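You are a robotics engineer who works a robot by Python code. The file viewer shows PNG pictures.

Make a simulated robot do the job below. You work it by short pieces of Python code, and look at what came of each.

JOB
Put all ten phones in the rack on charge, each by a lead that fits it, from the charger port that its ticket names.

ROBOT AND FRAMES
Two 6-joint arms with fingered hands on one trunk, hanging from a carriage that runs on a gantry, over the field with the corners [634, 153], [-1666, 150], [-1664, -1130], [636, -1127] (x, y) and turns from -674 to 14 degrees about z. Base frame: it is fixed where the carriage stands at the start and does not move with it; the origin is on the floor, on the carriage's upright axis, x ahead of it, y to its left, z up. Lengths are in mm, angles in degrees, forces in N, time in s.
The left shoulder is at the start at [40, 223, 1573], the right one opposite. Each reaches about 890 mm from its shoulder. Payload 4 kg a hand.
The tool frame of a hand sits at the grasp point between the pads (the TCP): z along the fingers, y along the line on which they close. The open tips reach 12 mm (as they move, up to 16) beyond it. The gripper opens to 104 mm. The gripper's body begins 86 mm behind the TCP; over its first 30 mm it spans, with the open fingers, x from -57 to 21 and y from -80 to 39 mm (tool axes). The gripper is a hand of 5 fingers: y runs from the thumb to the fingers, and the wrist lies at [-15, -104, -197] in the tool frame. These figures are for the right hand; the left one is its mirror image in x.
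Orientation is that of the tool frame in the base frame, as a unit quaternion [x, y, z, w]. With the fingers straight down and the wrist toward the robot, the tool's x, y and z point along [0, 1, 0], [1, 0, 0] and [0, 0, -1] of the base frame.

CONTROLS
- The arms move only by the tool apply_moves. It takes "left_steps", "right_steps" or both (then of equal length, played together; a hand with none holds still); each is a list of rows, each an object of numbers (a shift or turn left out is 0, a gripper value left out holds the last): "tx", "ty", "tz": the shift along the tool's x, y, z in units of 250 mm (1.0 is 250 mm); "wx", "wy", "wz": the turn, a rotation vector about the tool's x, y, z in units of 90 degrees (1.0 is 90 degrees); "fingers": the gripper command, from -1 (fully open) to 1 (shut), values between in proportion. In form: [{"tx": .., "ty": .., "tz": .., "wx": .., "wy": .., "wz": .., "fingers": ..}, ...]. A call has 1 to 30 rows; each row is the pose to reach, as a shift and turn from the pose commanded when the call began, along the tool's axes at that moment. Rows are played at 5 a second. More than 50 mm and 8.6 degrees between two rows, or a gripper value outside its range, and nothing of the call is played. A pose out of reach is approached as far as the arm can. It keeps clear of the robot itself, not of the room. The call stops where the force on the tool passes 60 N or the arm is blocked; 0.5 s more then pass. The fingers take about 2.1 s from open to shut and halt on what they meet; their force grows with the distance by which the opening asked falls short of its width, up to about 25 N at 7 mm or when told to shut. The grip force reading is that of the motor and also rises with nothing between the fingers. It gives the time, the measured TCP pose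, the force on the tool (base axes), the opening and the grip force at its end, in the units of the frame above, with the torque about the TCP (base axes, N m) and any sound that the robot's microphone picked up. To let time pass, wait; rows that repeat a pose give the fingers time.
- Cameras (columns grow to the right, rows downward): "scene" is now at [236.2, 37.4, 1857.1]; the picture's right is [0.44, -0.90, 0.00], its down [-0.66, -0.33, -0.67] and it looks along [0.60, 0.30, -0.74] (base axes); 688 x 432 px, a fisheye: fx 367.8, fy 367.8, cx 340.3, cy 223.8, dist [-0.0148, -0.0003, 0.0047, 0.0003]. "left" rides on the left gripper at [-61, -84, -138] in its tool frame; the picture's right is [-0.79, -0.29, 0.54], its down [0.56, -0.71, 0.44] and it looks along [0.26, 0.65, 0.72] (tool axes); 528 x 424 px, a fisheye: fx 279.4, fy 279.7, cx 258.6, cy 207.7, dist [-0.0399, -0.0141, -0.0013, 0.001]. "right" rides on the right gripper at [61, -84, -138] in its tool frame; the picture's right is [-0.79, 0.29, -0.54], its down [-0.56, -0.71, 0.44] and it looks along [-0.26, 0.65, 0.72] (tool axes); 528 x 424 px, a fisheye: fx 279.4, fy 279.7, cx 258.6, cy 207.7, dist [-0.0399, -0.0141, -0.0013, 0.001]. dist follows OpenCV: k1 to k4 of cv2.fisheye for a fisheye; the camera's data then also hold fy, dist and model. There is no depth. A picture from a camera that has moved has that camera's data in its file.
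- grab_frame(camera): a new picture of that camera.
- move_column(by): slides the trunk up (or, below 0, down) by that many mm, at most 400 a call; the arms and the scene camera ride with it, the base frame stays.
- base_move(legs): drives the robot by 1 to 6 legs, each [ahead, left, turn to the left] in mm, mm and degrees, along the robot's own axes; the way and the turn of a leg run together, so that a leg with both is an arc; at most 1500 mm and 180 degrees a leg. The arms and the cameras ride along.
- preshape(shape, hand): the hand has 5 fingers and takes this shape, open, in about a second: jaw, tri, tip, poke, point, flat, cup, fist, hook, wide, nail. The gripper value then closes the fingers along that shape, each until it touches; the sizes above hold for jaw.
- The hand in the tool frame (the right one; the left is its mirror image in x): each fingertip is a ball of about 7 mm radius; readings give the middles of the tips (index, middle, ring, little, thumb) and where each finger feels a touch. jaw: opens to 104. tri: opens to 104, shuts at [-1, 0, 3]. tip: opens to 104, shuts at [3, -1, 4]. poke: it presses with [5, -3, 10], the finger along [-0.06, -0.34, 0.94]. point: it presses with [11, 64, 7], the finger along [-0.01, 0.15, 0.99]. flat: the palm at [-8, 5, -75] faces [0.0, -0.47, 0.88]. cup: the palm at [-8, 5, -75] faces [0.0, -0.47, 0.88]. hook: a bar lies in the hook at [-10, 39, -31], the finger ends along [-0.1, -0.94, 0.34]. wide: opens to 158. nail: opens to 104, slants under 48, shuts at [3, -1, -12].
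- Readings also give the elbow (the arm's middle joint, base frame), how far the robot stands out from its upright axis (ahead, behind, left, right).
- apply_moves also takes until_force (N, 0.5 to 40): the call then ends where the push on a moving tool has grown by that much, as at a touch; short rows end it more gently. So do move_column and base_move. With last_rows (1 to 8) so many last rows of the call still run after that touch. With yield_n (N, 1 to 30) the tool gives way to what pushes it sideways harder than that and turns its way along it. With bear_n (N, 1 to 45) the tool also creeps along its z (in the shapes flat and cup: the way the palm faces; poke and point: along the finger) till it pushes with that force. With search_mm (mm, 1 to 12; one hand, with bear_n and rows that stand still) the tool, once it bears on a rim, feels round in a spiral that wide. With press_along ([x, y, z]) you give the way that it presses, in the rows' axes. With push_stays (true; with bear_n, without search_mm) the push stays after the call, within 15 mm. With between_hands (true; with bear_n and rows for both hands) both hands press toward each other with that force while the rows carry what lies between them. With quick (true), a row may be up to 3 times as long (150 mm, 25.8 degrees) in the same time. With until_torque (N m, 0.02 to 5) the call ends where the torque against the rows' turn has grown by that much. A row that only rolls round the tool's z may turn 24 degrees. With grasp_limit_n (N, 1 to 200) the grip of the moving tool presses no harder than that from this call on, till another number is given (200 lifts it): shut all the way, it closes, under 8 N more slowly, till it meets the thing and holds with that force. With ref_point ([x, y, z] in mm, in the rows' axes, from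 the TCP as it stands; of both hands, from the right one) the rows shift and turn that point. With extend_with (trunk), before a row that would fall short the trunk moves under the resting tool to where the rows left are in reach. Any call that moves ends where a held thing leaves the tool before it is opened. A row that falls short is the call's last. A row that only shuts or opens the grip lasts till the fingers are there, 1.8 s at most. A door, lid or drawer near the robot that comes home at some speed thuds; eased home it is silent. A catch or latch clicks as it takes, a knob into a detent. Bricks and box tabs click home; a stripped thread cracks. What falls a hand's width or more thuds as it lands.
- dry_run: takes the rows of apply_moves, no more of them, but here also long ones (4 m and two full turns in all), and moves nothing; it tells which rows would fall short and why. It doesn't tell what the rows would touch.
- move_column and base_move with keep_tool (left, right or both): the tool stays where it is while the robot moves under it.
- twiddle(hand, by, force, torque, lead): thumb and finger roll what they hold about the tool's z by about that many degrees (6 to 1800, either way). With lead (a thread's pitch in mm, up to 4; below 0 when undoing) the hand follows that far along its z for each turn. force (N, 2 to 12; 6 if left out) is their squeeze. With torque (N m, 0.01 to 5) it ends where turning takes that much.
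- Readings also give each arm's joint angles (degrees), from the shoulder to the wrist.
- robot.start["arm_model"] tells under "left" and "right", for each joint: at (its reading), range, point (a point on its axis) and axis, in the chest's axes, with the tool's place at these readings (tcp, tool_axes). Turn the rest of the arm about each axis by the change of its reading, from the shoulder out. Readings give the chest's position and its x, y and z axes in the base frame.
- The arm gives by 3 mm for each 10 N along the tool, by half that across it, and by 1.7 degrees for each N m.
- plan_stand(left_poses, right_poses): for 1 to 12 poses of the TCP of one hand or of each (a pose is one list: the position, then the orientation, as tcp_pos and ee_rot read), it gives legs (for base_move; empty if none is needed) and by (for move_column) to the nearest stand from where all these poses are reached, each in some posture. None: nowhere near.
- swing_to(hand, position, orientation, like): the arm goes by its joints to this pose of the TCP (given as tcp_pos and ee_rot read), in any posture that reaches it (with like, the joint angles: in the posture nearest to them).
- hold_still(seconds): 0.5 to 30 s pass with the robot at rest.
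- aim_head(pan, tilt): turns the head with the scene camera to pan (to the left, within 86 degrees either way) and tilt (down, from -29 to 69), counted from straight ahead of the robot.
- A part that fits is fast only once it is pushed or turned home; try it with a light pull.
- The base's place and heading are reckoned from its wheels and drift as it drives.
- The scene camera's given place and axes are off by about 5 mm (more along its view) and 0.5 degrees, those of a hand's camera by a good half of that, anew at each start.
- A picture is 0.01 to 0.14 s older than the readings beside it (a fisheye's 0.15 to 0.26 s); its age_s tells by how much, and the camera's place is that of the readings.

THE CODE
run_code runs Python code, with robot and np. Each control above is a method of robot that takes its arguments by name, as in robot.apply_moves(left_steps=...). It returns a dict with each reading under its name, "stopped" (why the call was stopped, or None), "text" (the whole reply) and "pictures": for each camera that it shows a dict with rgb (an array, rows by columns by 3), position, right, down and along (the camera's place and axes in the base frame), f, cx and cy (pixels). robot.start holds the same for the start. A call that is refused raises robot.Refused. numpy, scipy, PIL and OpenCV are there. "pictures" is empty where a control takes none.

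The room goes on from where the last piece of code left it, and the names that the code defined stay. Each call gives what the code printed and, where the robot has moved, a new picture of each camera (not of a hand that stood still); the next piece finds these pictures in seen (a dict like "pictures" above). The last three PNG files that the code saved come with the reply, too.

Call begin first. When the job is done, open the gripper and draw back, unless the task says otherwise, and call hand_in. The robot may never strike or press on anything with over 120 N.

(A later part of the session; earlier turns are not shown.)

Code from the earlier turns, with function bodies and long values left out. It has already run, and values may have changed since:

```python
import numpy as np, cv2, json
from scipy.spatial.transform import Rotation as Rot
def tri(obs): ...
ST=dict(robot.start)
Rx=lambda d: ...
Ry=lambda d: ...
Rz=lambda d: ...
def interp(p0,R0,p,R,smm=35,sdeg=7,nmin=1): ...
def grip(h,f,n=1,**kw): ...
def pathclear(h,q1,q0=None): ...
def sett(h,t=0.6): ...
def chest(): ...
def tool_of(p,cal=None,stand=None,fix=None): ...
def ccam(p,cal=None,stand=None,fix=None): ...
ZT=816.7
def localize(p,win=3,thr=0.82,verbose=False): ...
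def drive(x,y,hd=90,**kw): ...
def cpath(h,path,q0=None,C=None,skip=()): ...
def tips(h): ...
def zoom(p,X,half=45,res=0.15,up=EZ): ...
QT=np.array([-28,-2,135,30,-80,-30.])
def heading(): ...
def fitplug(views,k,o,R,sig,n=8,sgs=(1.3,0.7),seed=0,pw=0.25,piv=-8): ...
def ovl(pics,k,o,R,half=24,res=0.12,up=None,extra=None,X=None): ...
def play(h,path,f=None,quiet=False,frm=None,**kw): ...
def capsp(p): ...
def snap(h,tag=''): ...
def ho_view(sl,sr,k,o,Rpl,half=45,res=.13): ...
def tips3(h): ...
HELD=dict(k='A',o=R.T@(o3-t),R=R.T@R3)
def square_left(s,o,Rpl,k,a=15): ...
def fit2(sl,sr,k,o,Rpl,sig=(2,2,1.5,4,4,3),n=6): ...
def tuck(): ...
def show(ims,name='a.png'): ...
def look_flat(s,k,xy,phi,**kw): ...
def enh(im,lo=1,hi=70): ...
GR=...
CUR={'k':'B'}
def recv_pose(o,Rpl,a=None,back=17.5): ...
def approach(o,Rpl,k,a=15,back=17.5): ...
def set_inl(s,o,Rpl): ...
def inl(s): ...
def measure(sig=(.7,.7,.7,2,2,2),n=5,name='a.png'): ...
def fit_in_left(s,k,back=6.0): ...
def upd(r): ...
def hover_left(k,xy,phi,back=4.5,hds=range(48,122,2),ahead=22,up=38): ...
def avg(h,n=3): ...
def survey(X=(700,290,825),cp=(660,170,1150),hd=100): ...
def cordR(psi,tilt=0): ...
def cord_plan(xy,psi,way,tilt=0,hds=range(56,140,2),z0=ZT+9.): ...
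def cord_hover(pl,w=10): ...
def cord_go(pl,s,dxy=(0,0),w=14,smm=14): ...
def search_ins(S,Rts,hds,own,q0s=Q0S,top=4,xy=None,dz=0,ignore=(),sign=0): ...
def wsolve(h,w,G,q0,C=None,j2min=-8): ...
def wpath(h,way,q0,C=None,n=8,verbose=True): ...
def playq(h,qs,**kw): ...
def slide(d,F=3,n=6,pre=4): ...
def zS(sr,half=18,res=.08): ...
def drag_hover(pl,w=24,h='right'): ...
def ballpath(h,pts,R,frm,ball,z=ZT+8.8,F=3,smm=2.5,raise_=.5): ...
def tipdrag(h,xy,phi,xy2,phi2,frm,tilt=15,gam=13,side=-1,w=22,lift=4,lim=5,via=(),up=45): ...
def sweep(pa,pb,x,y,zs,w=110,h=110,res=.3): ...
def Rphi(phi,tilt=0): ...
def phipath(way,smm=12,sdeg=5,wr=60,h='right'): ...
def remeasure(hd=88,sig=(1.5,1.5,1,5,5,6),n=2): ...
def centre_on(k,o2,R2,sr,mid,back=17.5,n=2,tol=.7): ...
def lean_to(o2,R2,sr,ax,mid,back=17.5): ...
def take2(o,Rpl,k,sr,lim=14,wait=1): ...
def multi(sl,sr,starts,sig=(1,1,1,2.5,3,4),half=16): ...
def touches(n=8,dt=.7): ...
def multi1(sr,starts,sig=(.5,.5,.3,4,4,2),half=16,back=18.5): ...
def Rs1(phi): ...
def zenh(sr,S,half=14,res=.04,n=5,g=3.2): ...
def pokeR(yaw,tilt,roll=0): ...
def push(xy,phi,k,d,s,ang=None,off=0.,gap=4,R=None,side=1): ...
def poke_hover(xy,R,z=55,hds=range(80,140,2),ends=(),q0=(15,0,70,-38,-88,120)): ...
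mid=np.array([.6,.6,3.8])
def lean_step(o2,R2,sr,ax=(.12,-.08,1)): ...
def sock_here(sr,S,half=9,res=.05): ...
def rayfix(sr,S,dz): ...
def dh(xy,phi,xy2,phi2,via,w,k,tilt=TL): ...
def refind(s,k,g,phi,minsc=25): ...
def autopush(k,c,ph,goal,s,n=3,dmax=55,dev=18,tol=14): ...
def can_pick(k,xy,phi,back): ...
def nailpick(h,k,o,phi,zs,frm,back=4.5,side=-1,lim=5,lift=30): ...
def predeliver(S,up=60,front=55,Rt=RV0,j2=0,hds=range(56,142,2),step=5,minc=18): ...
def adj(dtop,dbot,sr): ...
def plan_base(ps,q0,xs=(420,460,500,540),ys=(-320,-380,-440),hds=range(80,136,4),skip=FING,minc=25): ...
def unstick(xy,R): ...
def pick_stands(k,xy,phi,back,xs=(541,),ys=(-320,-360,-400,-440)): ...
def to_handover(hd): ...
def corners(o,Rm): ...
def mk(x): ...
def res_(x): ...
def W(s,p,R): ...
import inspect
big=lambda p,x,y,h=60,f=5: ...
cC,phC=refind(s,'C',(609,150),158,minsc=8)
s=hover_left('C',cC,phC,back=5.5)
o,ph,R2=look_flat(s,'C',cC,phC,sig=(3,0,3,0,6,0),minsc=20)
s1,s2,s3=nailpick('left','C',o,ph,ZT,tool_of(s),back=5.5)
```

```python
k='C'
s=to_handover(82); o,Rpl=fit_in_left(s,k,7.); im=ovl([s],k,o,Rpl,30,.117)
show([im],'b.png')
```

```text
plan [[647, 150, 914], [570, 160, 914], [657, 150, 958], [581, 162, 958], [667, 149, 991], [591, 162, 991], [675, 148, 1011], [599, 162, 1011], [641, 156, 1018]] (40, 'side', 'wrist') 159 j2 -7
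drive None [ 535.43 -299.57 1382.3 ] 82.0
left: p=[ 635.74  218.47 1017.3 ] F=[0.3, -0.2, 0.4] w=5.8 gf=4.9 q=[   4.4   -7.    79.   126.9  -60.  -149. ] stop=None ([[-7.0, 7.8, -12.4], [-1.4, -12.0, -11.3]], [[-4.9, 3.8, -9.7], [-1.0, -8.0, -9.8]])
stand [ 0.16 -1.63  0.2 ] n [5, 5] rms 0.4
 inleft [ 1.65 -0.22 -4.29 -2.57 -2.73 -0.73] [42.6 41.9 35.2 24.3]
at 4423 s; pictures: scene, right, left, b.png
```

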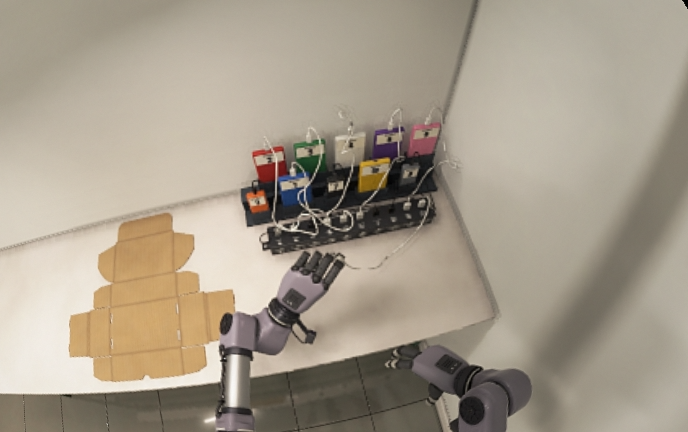

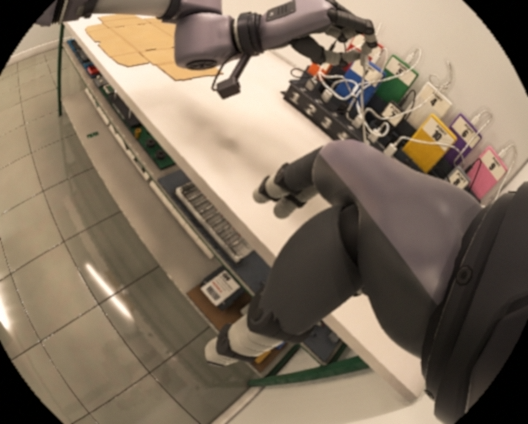

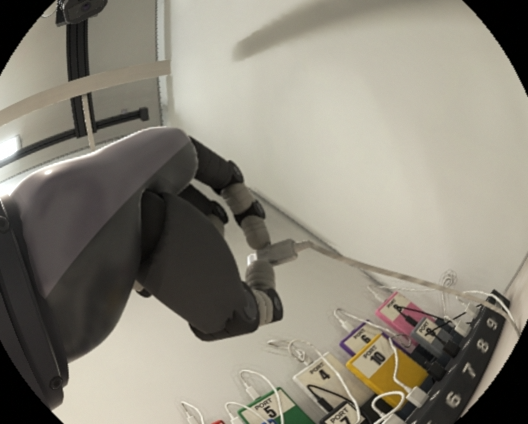

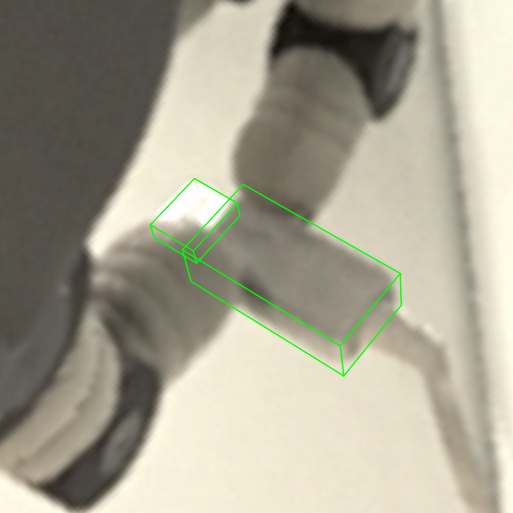

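```python
s,o,Rpl=square_left(s,o,Rpl,k); set_inl(s,o,Rpl)
sl,sr=approach(o,Rpl,k); o,Rpl=inl(sl); o2,R2=fit2(sl,sr,k,o,Rpl); show([ho_view(sl,sr,k,o2,R2,30,.1)],'b.png'); d=Rpl.T@(o2-o); print(d,mid,ST['right_touch'],tips('left'))
```

```text
square [   4.   -8.   79.  129.  -60. -147.   -7.   -6.   92.  128.  -28.  -22.] [ 3.46 -1.36 11.15]
 approach [ -8.  -6.  92. 128. -29. -22.] 0.0 (63, 'table', 'wrist') 47 5
 fix [-0.39  0.24  0.25  0.01  0.03 -0.03] [-0.46  0.08  0.53  0.09 -0.03  0.02]
 off [ 0.31 -1.21 -0.47] None ([[-7.0, 7.8, -12.4], [0.2, -12.8, -13.0]], [[-3.3, 4.9, -6.3], [-3.1, -8.5, -6.0]])
 fit2 [ 1.67  0.91 -1.27  6.56  2.26 -1.72] [72.  72.  68.2 66.1]
[ 1.98 -0.01 -1.33] [0.6 0.6 3.8] None ([[-7.0, 7.8, -12.4], [0.2, -12.8, -13.0]], [[-3.3, 4.9, -6.3], [-3.1, -8.5, -6.0]])
at 4437 s; pictures: scene, right, left, b.png
```

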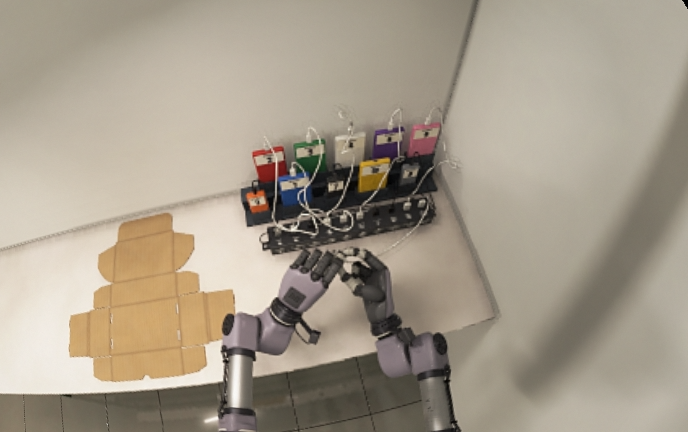

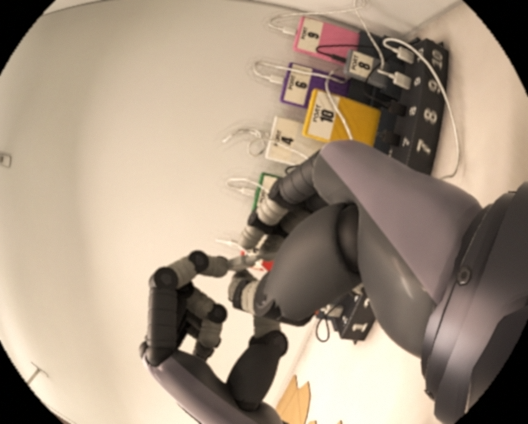

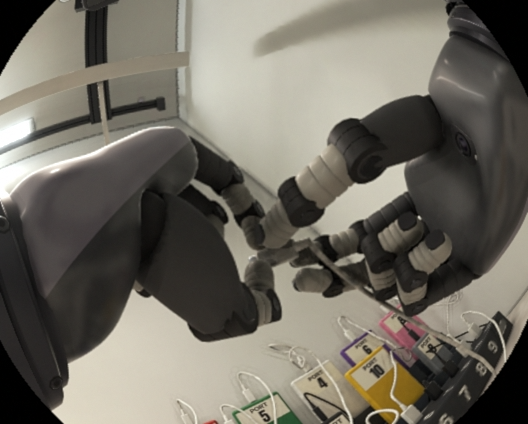

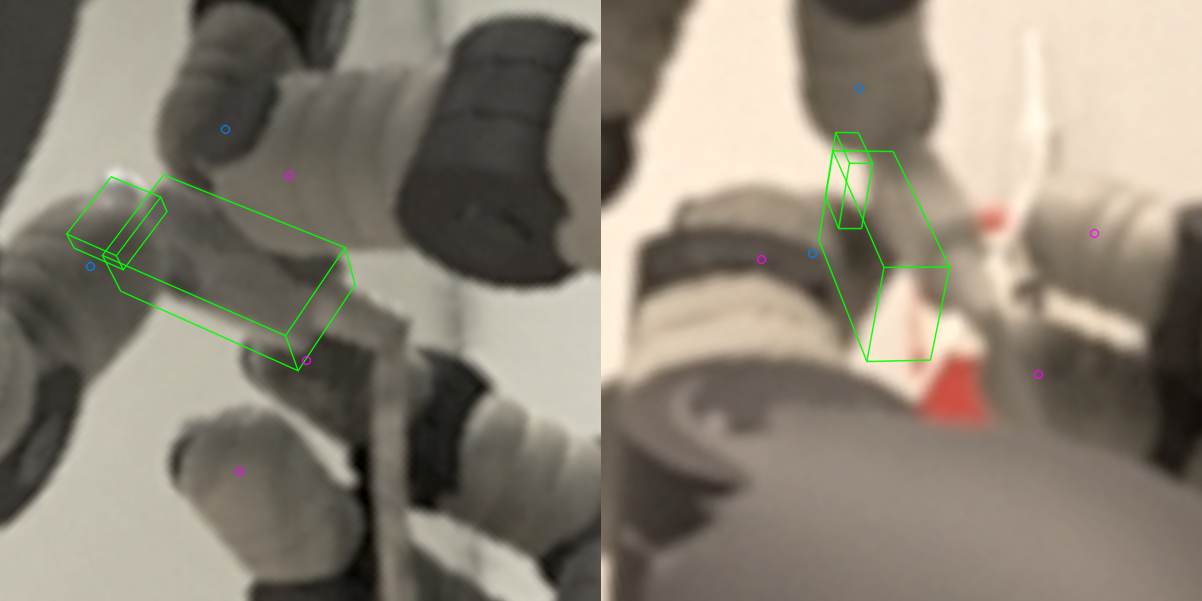

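```python
sl=avg('left',4); sr=avg('right',4); localize(sl,4); localize(sr,4)
raw=[enh(zoom(p,o2-R2[:,2]*14,24,.08)[0],1,85) for p in (sl,sr)]
show(raw,'a.png')
cp=capsp(sl)+capsp(sr); out=[]
for dx in(0,3,-3):
  for dy in(0,3,-3):
    for rx,rz in((0,0),(-8,0),(0,15),(0,-15)):
        Ri=R2@Rx(rx)@Rz(rz); oi=o2+R2@np.array([dx,dy,0.])
        o3,R3,v,sc=fitplug([(ccam(sl),cp),(ccam(sr),cp)],'C',oi,Ri,(2,2,1.5,5,5,6),n=2,pw=.5); out.append((sc[0],o3,R3))
out.sort(key=lambda a:-a[0])
for sc,o3,R3 in out[:8]: print(round(sc,1),R2.T@(o3-o2),np.degrees(Rot.from_matrix(R2.T@R3).as_rotvec()))
show([np.vstack([ovl([p],'C',o3,R3,20,.09,X=o2-R2[:,2]*12) for p in(sl,sr)]) for sc,o3,R3 in out[:4]],'b.png')
```

```text
76.1 [1.92 0.48 0.02] [ 0.55 -1.05 12.96]
75.6 [ 2.7  -0.02 -0.92] [ 3.54  3.96 11.57]
75.5 [-1.75  1.23 -2.15] [ -8.37 -12.63  -1.64]
74.8 [ 2.87 -0.17 -0.89] [3.82 4.37 9.62]
74.5 [ 0.   -0.09 -0.08] [ 0.38 -0.27 -0.67]
73.9 [-2.52 -4.05  2.04] [ -1.94   0.98 -12.88]
73.5 [ 0.08  0.01 -0.08] [ 0.05  0.19 -0.63]
73.3 [ 0.53  0.29 -1.58] [-5.91 -6.56  2.54]
at 4437 s; pictures: a.png, b.png
```

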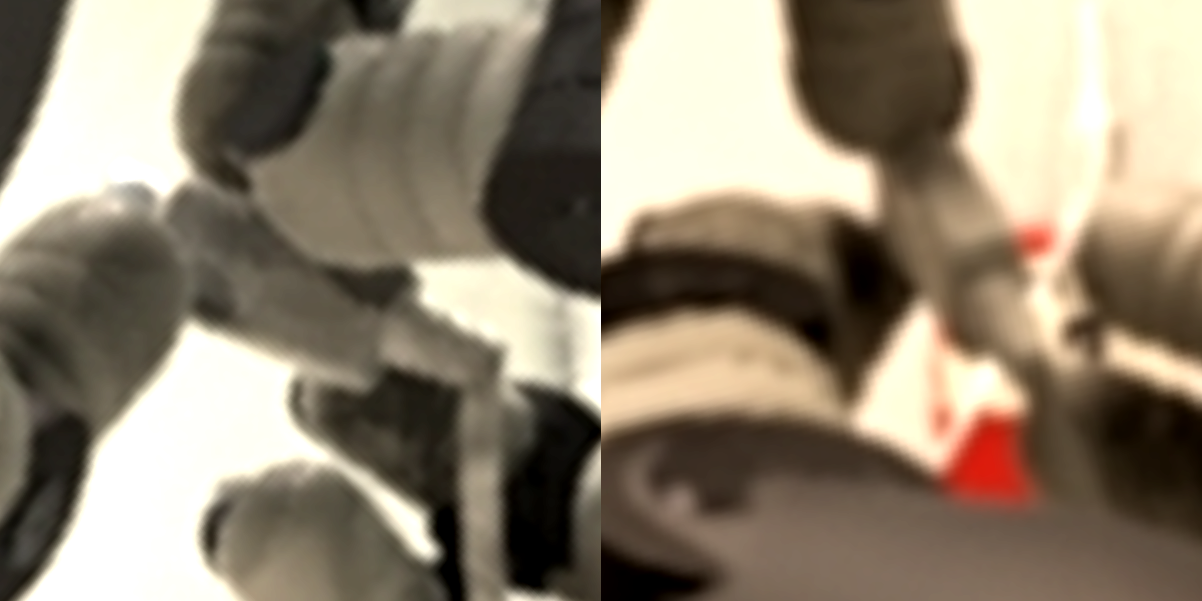

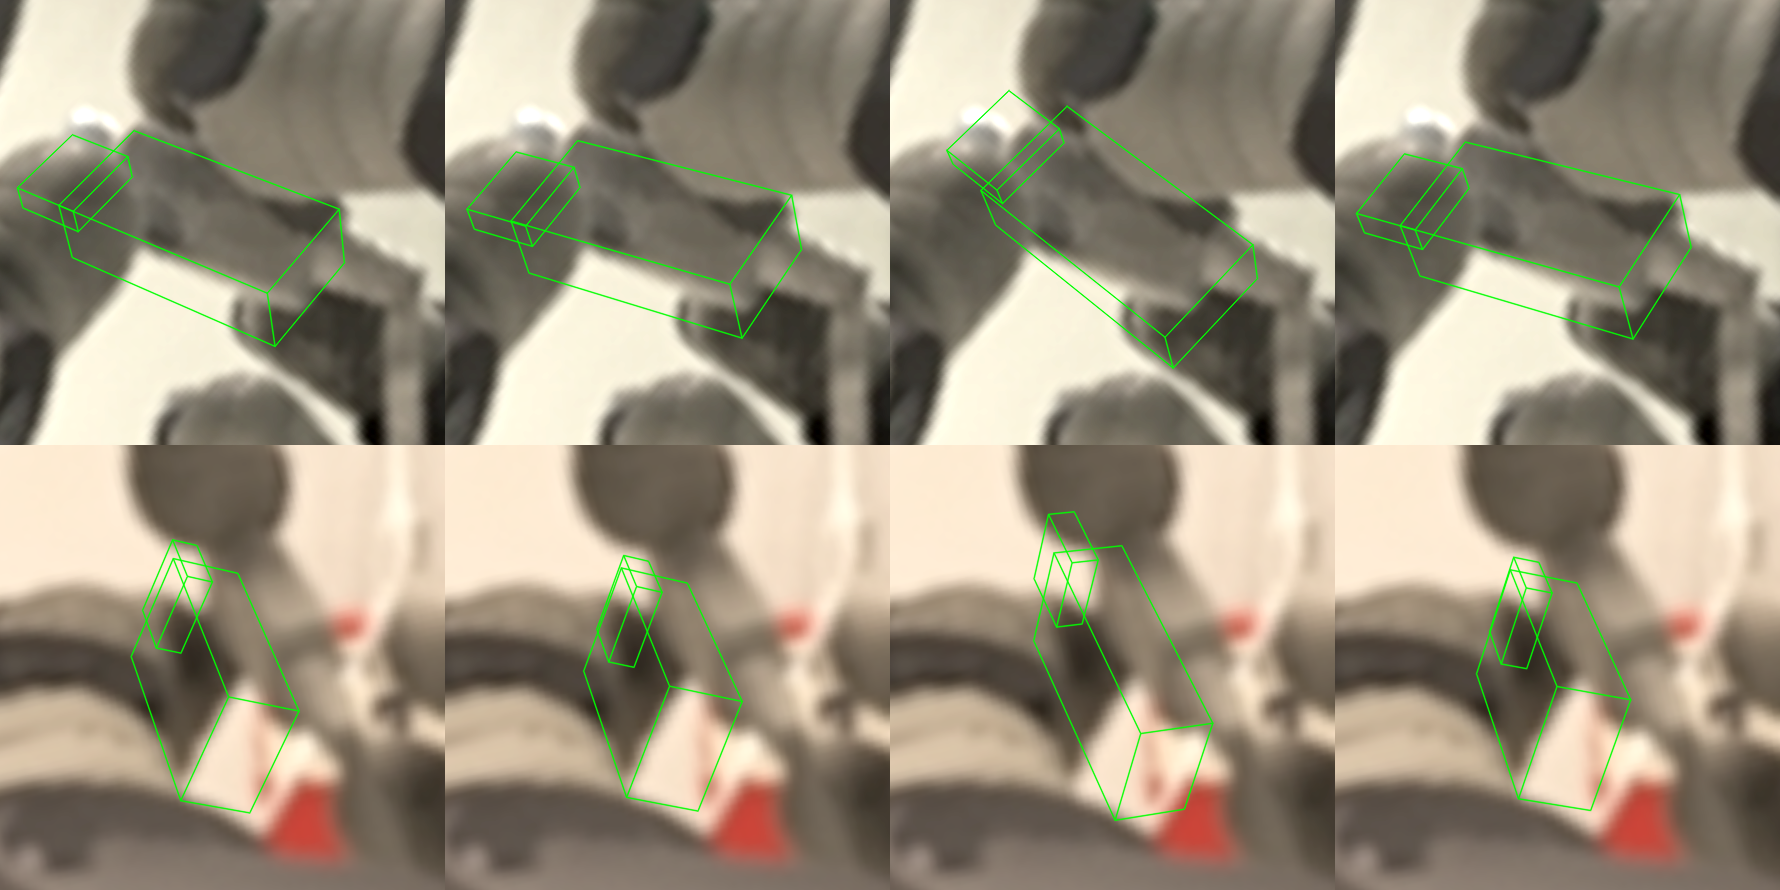

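```python
zl=zoom(sl,o2-R2[:,2]*14,24,.08); zr=zoom(sr,o2-R2[:,2]*14,24,.08)
def meet(pairs):
    A_=np.zeros((3,3)); b_=np.zeros(3); L_=[]
    for p,z,uv in pairs:
        c=ccam(p)['position']; X=z[2](*uv); d=(X-c)/np.linalg.norm(X-c); M_=np.eye(3)-np.outer(d,d); A_+=M_; b_+=M_@c; L_.append((c,M_))
    X=np.linalg.solve(A_,b_); return X,[np.linalg.norm(M_@(X-c)).round(2) for c,M_ in L_]
try:
    Xr,e1=meet([(sl,zl,(385,325)),(sr,zr,(383,283))]); Xn,e2=meet([(sl,zl,(490,365)),(sr,zr,(428,368))]); print(Xr,e1,Xn,e2,np.linalg.norm(Xr-Xn),R2.T@(Xr-o2),R2.T@(Xn-o2))
except Exception as ex: print(ex)
```

```text
unsupported operand type(s) for -: 'dict' and 'float'
at 4437 s; pictures: none, as the robot has not moved
```

```python
Xr,e1=tri([zl[2](385,325),zr[2](383,283)]); Xn,e2=tri([zl[2](490,365),zr[2](428,368)]); print(Xr,e1,Xn,e2,np.linalg.norm(Xr-Xn),R2.T@(Xr-o2),R2.T@(Xn-o2))
out=[]
for rx in(-15,0,15):
  for ry in(-8,0,8):
    for rz in(-20,0,20):
        Ri=R2@Rx(rx)@Ry(ry)@Rz(rz); oi=Xr+Ri[:,2]*22.5
        o3,R3,v,sc=fitplug([(ccam(sl),cp),(ccam(sr),cp)],'C',oi,Ri,(1,1,1,5,5,8),n=2,pw=.5,piv=-22.5); out.append((sc[0],o3,R3))
out.sort(key=lambda a:-a[0])
for sc,o3,R3 in out[:8]: print(round(sc,1),R2.T@(o3-o2),np.degrees(Rot.from_matrix(R2.T@R3).as_rotvec()))
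show([np.vstack([ovl([p],'C',o3,R3,20,.09,X=Xr+R2[:,2]*10) for p in(sl,sr)]) for sc,o3,R3 in out[:4]],'b.png')
```

```text
[ 645.11  199.72 1016.45] [array([-1. , -0.5]), array([ 0.9, -0.4])] [ 651.12  193.66 1010.83] [array([0.1, 0. ]), array([-0.1,  0. ])] 10.226174494951634 [ -3.84  -5.45 -18.35] [ -3.54  -5.71 -28.57]
78.2 [-8.98  2.02  1.31] [-14.78 -15.26 -15.41]
75.3 [-3.42 -3.69  3.43] [-3.96  1.15 37.29]
74.1 [-3.35 -1.31  3.91] [-11.15   5.17  33.56]
72.8 [-4.12 -4.56  4.1 ] [ -1.24  -2.57 -20.14]
72.7 [-0.78 -5.08  3.1 ] [-0.33  4.76 -2.63]
72.1 [-2.83 -4.87  3.02] [-0.66 -0.04 -5.03]
72.1 [-0.33 -4.62  2.58] [-1.57  6.5   0.41]
71.3 [-2.82 -4.68  3.74] [ -0.3   -0.09 -13.36]
at 4437 s; pictures: b.png
```

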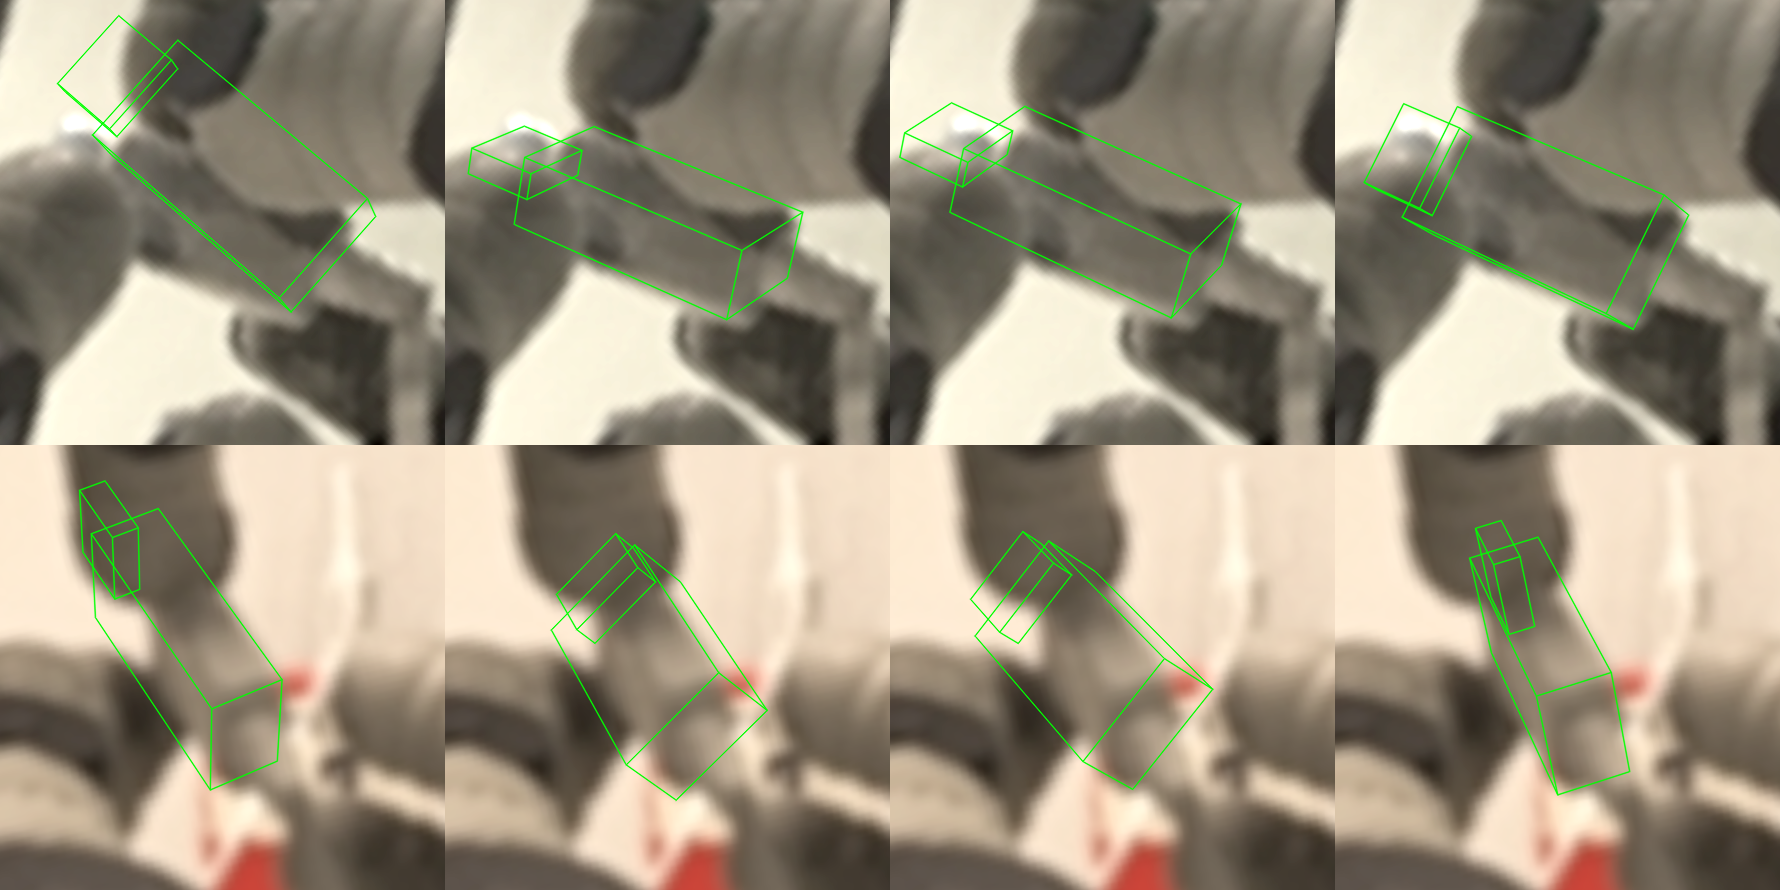

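```python
o4,R4_=out[3][1],out[3][2]
o4,R4_,v,sc=fitplug([(ccam(sl),cp),(ccam(sr),cp)],'C',o4,R4_,(.6,.6,.8,2,2,3),n=4,pw=1.,piv=-22.5); print(v,sc)
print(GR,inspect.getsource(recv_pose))
t,R=tool_of(sr)
for nm,(oo,RR) in dict(old=(o2,R2),new=(o4,R4_)).items(): print(nm,R.T@(oo-RR[:,2]*17.5-t),(R.T@RR)[:,2].round(2),(R.T@RR)[:,0].round(2))
tl,Rl=tool_of(sl); lt=[tl+Rl@np.array(x) for x in tips('left')[0]]; rt=[np.array(x) for x in tips3('right')[0]]
print('left tips in plug',[R4_.T@(x-o4) for x in lt])
for back in(17.5,18.5):
    pI,RI=recv_pose(o4,R4_,15,back); print(back,R.T@(pI-t),np.degrees(Rot.from_matrix(R.T@RI).as_rotvec()),[np.round([np.linalg.norm(pI+RI@a-b) for b in lt],1) for a in rt])
    print('  right tips in plug',[R4_.T@(pI+RI@a-o4) for a in rt])
print('now',[np.round([np.linalg.norm(t+R@a-b) for b in lt],1) for a in rt],[R4_.T@(t+R@a-o4) for a in rt])
show([ho_view(sl,sr,k,o4,R4_,30,.1)],'b.png')
```

```text
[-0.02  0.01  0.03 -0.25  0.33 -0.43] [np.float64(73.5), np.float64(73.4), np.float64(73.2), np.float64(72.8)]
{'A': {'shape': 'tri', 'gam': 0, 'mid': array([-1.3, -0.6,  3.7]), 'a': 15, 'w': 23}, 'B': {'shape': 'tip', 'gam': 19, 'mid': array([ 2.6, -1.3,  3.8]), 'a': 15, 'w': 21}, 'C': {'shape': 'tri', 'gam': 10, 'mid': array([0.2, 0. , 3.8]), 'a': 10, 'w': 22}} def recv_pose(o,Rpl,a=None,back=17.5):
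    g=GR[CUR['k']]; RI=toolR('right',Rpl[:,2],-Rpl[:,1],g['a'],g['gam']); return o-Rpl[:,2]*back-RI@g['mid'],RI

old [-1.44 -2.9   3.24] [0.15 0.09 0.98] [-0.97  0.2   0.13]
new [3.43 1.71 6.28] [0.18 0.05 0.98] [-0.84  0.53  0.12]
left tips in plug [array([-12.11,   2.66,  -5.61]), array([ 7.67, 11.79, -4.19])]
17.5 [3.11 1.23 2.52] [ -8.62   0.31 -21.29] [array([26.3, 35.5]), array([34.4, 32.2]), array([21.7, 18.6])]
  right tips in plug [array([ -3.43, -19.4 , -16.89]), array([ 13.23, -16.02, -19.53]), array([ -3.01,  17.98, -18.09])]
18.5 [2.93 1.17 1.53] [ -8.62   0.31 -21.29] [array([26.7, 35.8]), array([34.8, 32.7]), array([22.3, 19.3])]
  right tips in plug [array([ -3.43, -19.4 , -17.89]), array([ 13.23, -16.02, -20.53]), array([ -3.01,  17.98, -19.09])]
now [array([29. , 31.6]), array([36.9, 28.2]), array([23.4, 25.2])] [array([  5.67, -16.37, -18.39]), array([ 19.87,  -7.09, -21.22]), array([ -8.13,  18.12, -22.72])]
at 4437 s; pictures: b.png
```

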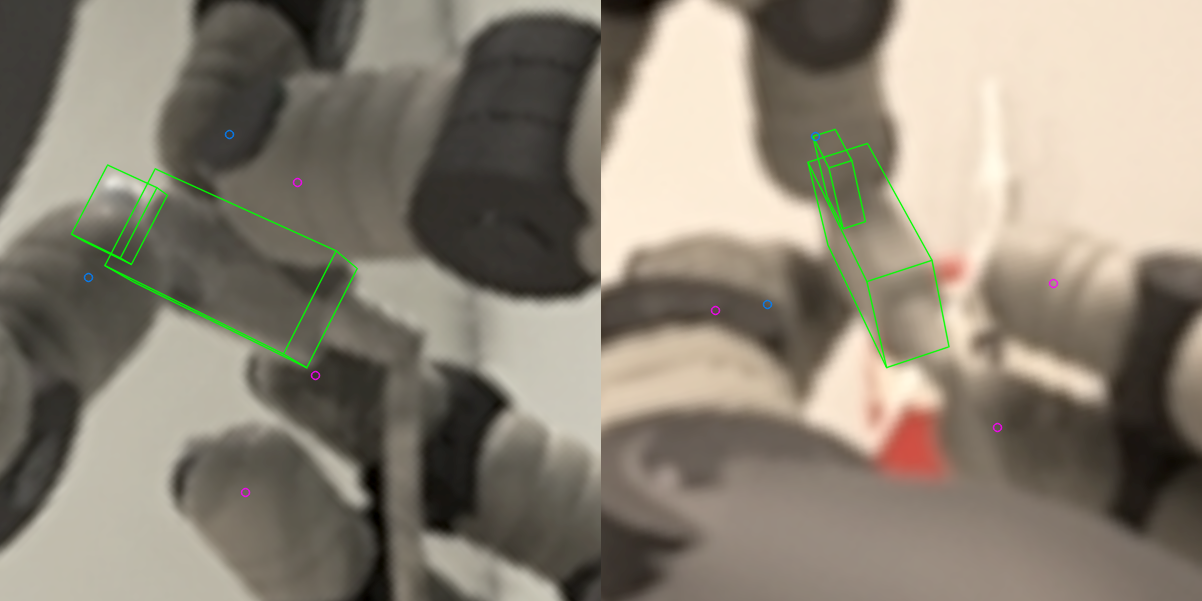

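```python
t,R=tool_of(sr); Rn_=R@Rz(-8); m_=np.array([1.0,.6,3.8]); pn_=o4-R4_[:,2]*17.6-Rn_@m_
print(R.T@(pn_-t),cpath('right',[(pn_,Rn_)]))
play('right',interp(t,R,pn_,Rn_,smm=2,sdeg=3)+[(pn_,Rn_)],frm=(t,R)); sett('right',.6)
sl=avg('left',3); sr=avg('right',3); localize(sl,4); localize(sr,4); cp=capsp(sl)+capsp(sr)
o5,R5_,v,sc=fitplug([(ccam(sl),cp),(ccam(sr),cp)],'C',o4,R4_,(.8,.8,.8,2,2,3),n=4,pw=1.,piv=-22.5); print(v,sc)
t,R=tool_of(sr); print(R.T@(o5-R5_[:,2]*17.5-t),(R.T@R5_)[:,2].round(2),(R.T@R5_)[:,0].round(2),ST['right_touch'],tips('left'))
show([ho_view(sl,sr,k,o5,R5_,30,.1)],'b.png')
```

```text
[2.33 1.25 2.38] {'E': np.float64(0.2), 'j2': -5, 'mg': 18, 'cl': (36, 'table', 'wrist'), 'q': array([ -5.,  -5.,  86., 142., -34., -41.])}
[ 1.44  0.24  0.43  0.5  -0.05 -0.53] [np.float64(66.1), np.float64(64.7), np.float64(64.6), np.float64(64.1)]
[-0.91  1.26  2.97] [0.18 0.08 0.98] [-0.9   0.42  0.12] None ([[-7.0, 7.8, -12.4], [0.2, -12.8, -13.0]], [[-3.7, 4.3, -7.1], [-2.6, -7.8, -6.7]])
at 4438 s; pictures: scene, right, b.png
```

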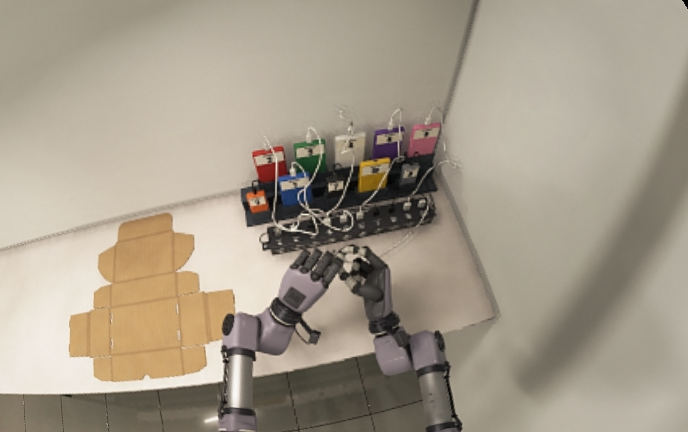

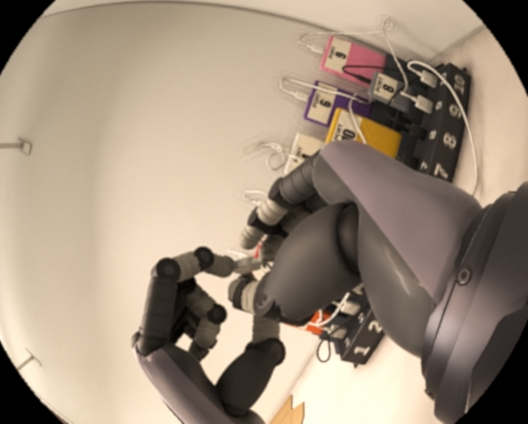

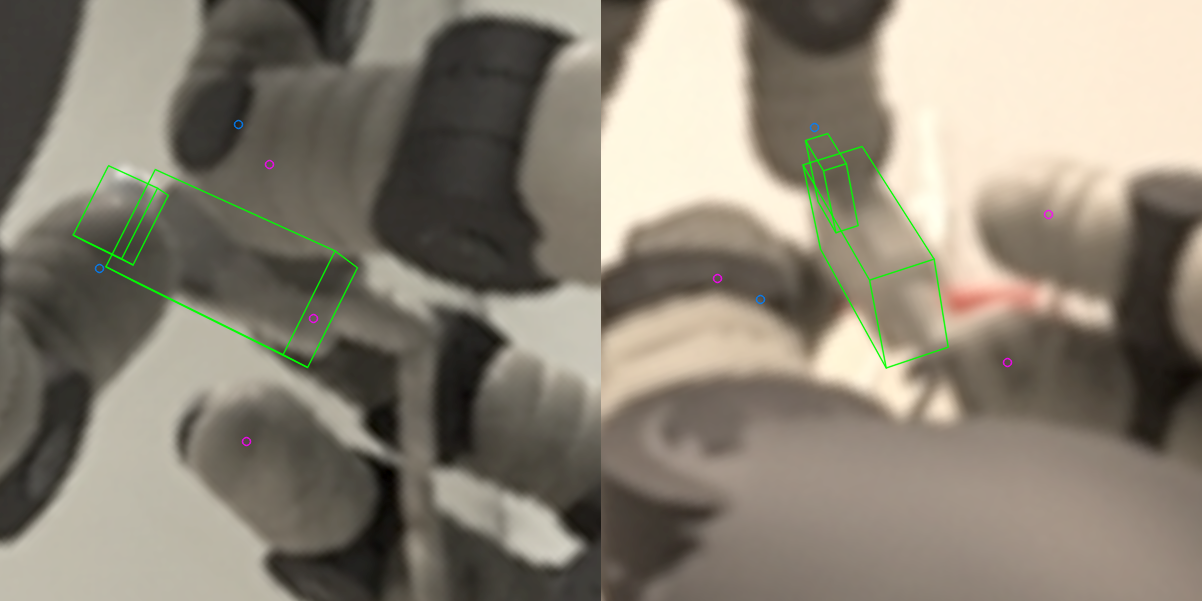

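```python
t,R=tool_of(sr); c_=R.T@(o5-R5_[:,2]*17.5-t); dd_=(c_-np.array([.8,.6,3.7]))*.85
play('right',[(t+R@dd_,R)]*2,frm=(t,R)); sett('right',.6)
sl=avg('left',3); sr=avg('right',3); localize(sl,4); localize(sr,4); cp=capsp(sl)+capsp(sr)
o5,R5_,v,sc=fitplug([(ccam(sl),cp),(ccam(sr),cp)],'C',o5,R5_,(.8,.8,.8,2,2,3),n=4,pw=1.,piv=-22.5); print(v,sc)
t,R=tool_of(sr); print(R.T@(o5-R5_[:,2]*17.5-t),(R.T@R5_)[:,2].round(2),(R.T@R5_)[:,0].round(2),ST['right_touch'],tips('left'))
show([ho_view(sl,sr,k,o5,R5_,30,.1)],'b.png')
```

```text
[ 0.26 -0.44  0.26  0.2  -0.8   1.77] [np.float64(60.0), np.float64(59.4), np.float64(56.7), np.float64(55.8)]
[0.97 1.12 5.22] [0.19 0.08 0.98] [-0.91  0.4   0.14] None ([[-7.0, 7.8, -12.4], [-0.6, -11.9, -13.1]], [[-3.5, 4.6, -7.1], [0.1, -7.5, -5.7]])
at 4440 s; pictures: scene, b.png
```

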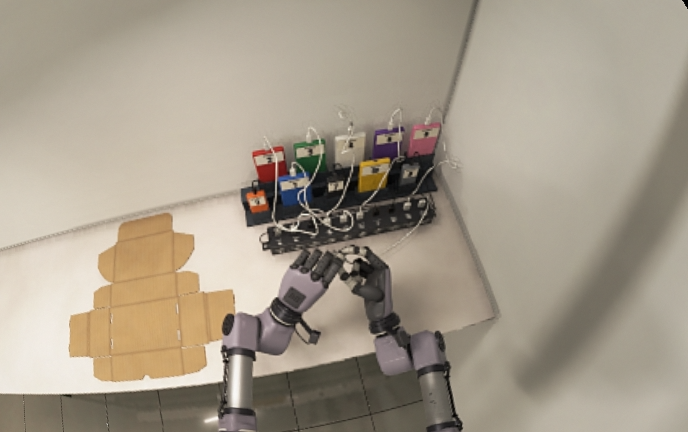

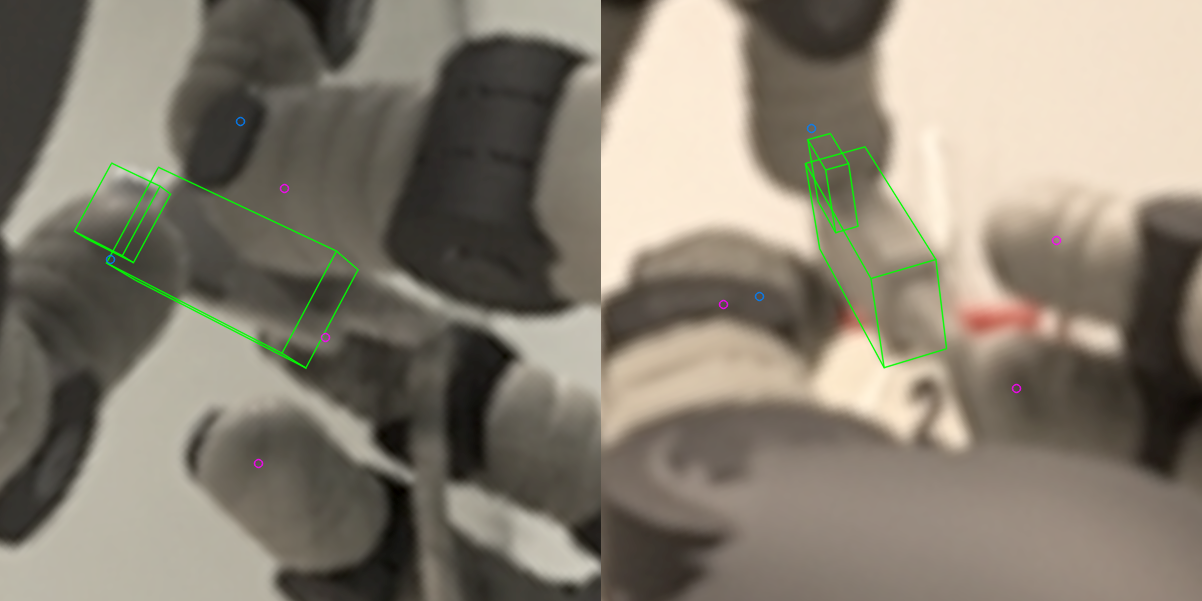

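```python
t,R=tool_of(sr); play('right',[(t+R@np.array([0,.3,.6]),R)]*2,frm=(t,R)); sett('right',.5); sr=snap('right'); localize(sr,4)
take2(o5,R5_,'C',sr)
print(touches() if callable(touches) else None)
sl,sr=measure(sig=(1.2,1.2,1.2,4,4,5))
```

```text
closed 0.0 6.5 ([[6.8, 7.9, 4.7], [-9.9, 2.0, 3.1], [-0.8, -8.2, 2.6]], [[5.5, 3.2, 5.4], [-4.8, -1.2, 3.2], [0.6, -1.5, 2.9]])
 held 0.0 14.1 ([[5.6, 9.5, 5.9], [-9.5, -0.5, 3.2], [-0.7, -6.5, 3.2]], [[4.7, 4.7, 4.4], None, [-1.0, -1.5, 2.9]])
 contacts [[3.9, 5.0, 5.1], [nan, nan, nan], [-0.9, -2.0, 3.0]] tips [[5.6, 9.5, 5.9], [-9.5, -0.5, 3.2], [-0.7, -6.5, 3.2]] gf 13.8
(array([[ 3.94,  5.02,  5.06],
       [  nan,   nan,   nan],
       [-0.91, -2.01,  2.98]]), array([[ 5.6,  9.5,  5.9],
       [-9.5, -0.5,  3.2],
       [-0.7, -6.5,  3.2]]))
 fit2 [ 0.17  1.11  0.08 -4.55  3.52  1.  ] [72.8 72.  71.9 66.1]
 HELD [ 3.35  0.93 21.59] [0.1  0.03 0.99] [-0.92  0.38  0.08] tip [ 4.04  1.16 28.25]
at 4453 s; pictures: scene, right, left, a.png
```

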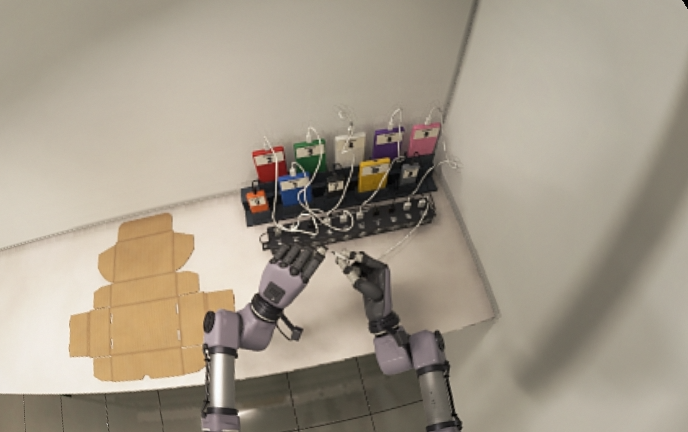

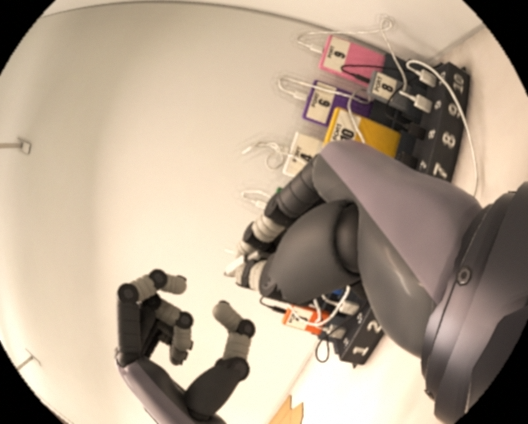

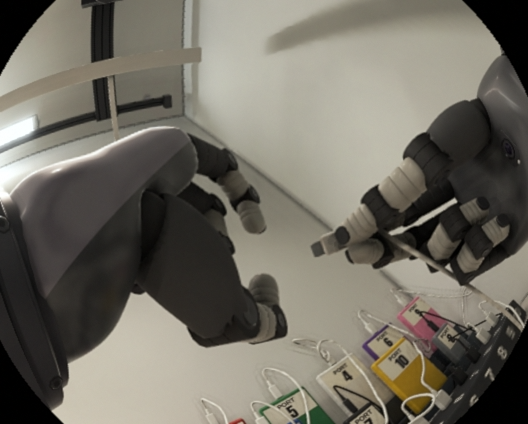

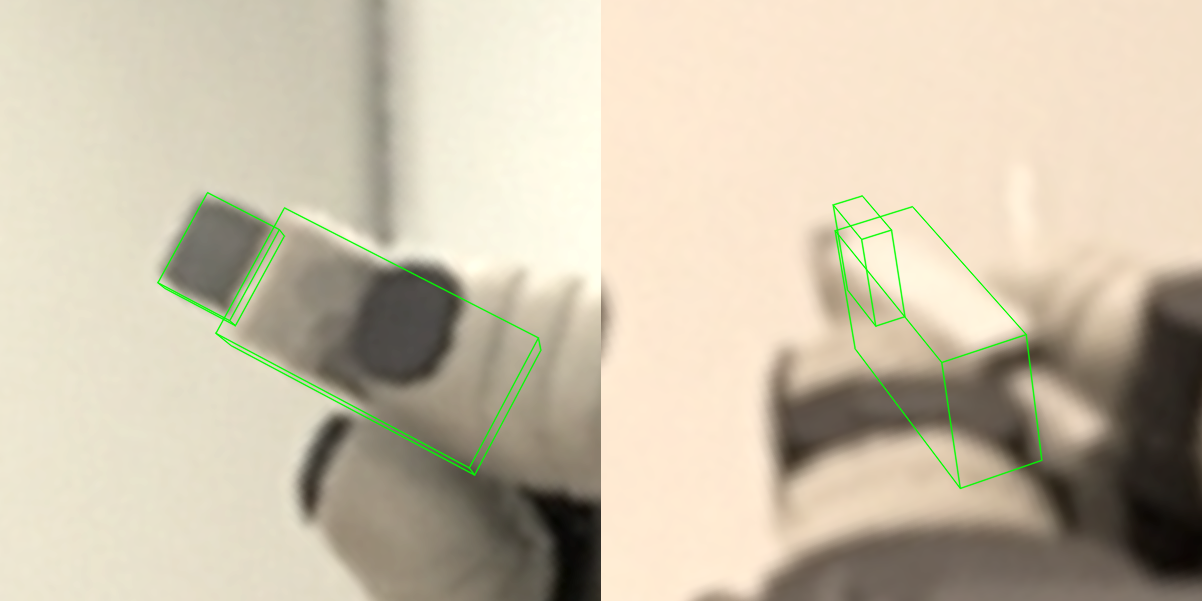

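```python
grip('right',1,3,grasp_limit_n=19); sett('right',1.); touches()
sl=avg('left',3); sr=avg('right',3); localize(sl,4); localize(sr,4)
res=multi(sl,sr,[((0,0,0),-8,0,0),((0,0,0),8,0,0),((0,0,-.5),-10,3,-5),((0,0,-.5),10,-3,-5)])
```

```text
contacts [[3.8, 5.1, 5.1], [nan, nan, nan], [-0.9, -2.0, 2.7]] tips [[5.6, 9.5, 5.9], [-9.9, -1.7, 3.0], [-0.7, -6.5, 3.2]] gf 19.3
80.0 [ 2.07 -1.07 21.28] [ 0.03 -0.06  1.  ] [-0.91  0.42  0.06]
68.3 [ 3.41  1.93 21.52] [0.11 0.07 0.99] [-0.92  0.38  0.08]
75.8 [ 1.76 -1.11 21.27] [ 0.03 -0.07  1.  ] [-0.93  0.36  0.05]
61.7 [ 3.97  2.49 21.36] [0.22 0.12 0.97] [-0.86  0.49  0.13]
at 4460 s; pictures: scene, a.png
```

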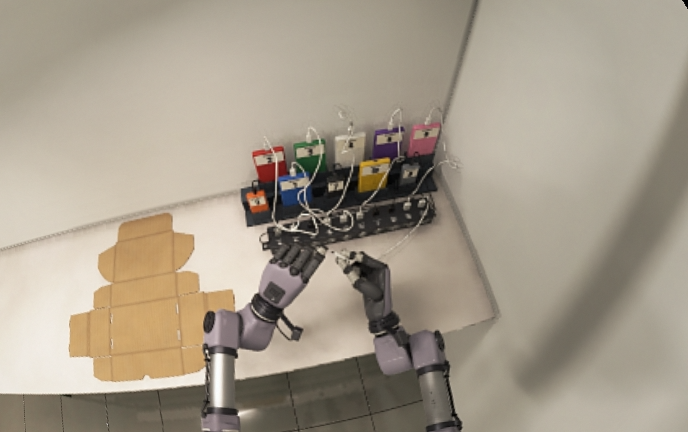

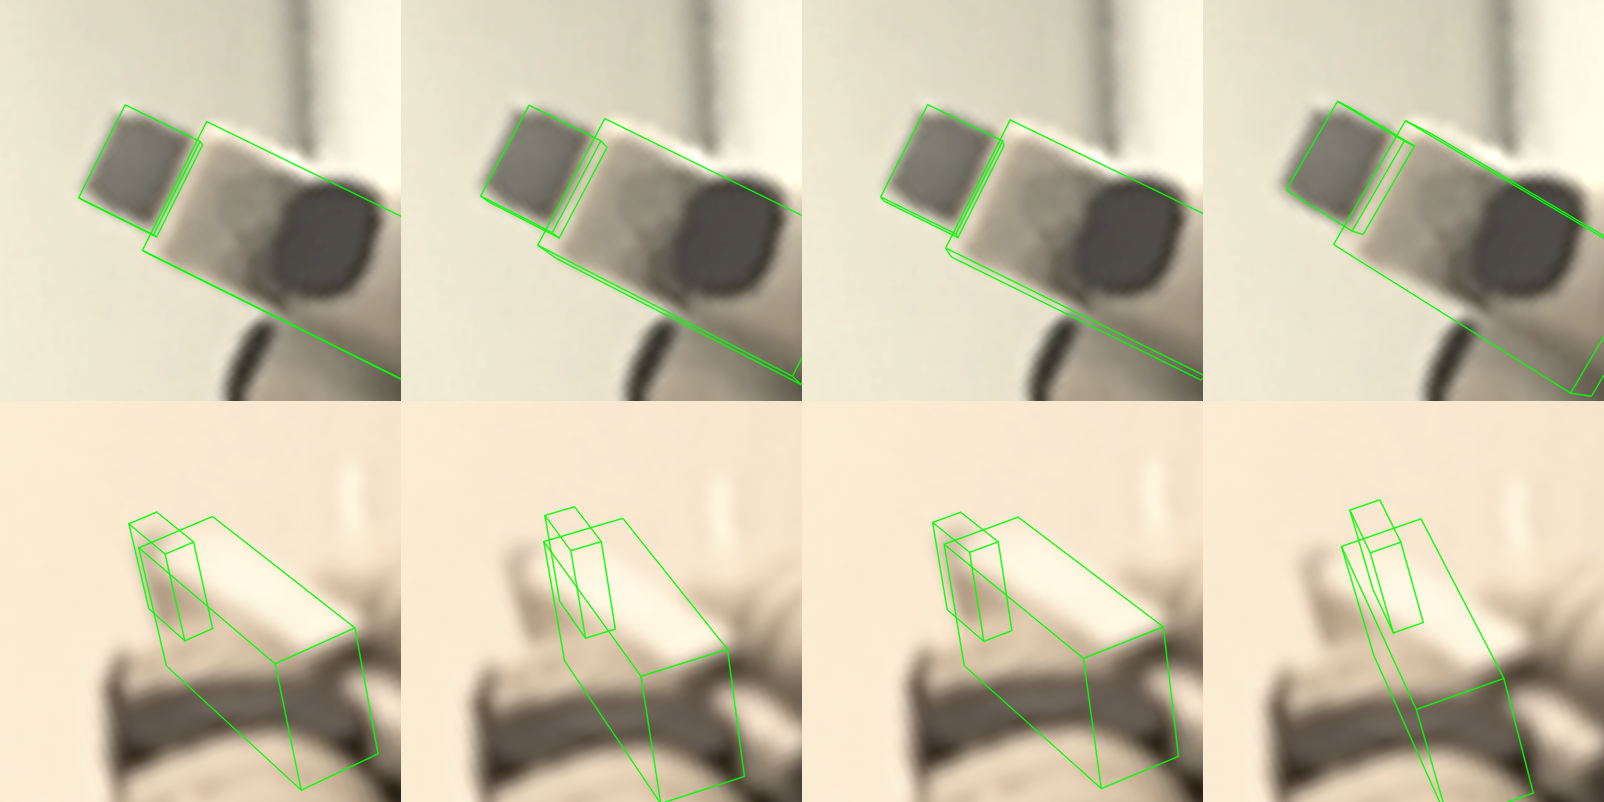

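```python
zz=np.array([0,-.15,.99]); zz/=np.linalg.norm(zz); xx=np.array([-.91,.42,0]); xx-=zz*(xx@zz); xx/=np.linalg.norm(xx)
HELD.update(R=np.c_[xx,np.cross(zz,xx),zz],o=np.array([2.2,1.6,4.2])+zz*17.3); print(HELD)
res=multi(sl,sr,[((0,0,0),0,0,0),((0,.5,0),0,0,0),((0,0,0),2,2,0),((0,0,0),-2,-2,3)],sig=(.7,.7,.7,2,2,3))
```

```text
{'k': 'C', 'o': array([ 2.2 , -0.99, 21.3 ]), 'R': array([[-0.91, -0.42,  0.  ],
       [ 0.41, -0.9 , -0.15],
       [ 0.06, -0.14,  0.99]])}
76.7 [ 2.23 -0.82 21.54] [-0.01 -0.15  0.99] [-0.87  0.5   0.07]
76.6 [ 2.24 -0.78 21.55] [-0.   -0.15  0.99] [-0.87  0.5   0.07]
75.6 [ 2.21 -0.74 21.5 ] [-0.01 -0.14  0.99] [-0.87  0.49  0.06]
75.0 [ 2.28 -1.79 21.38] [ 0.   -0.15  0.99] [-0.93  0.36  0.06]
at 4460 s; pictures: a.png
```

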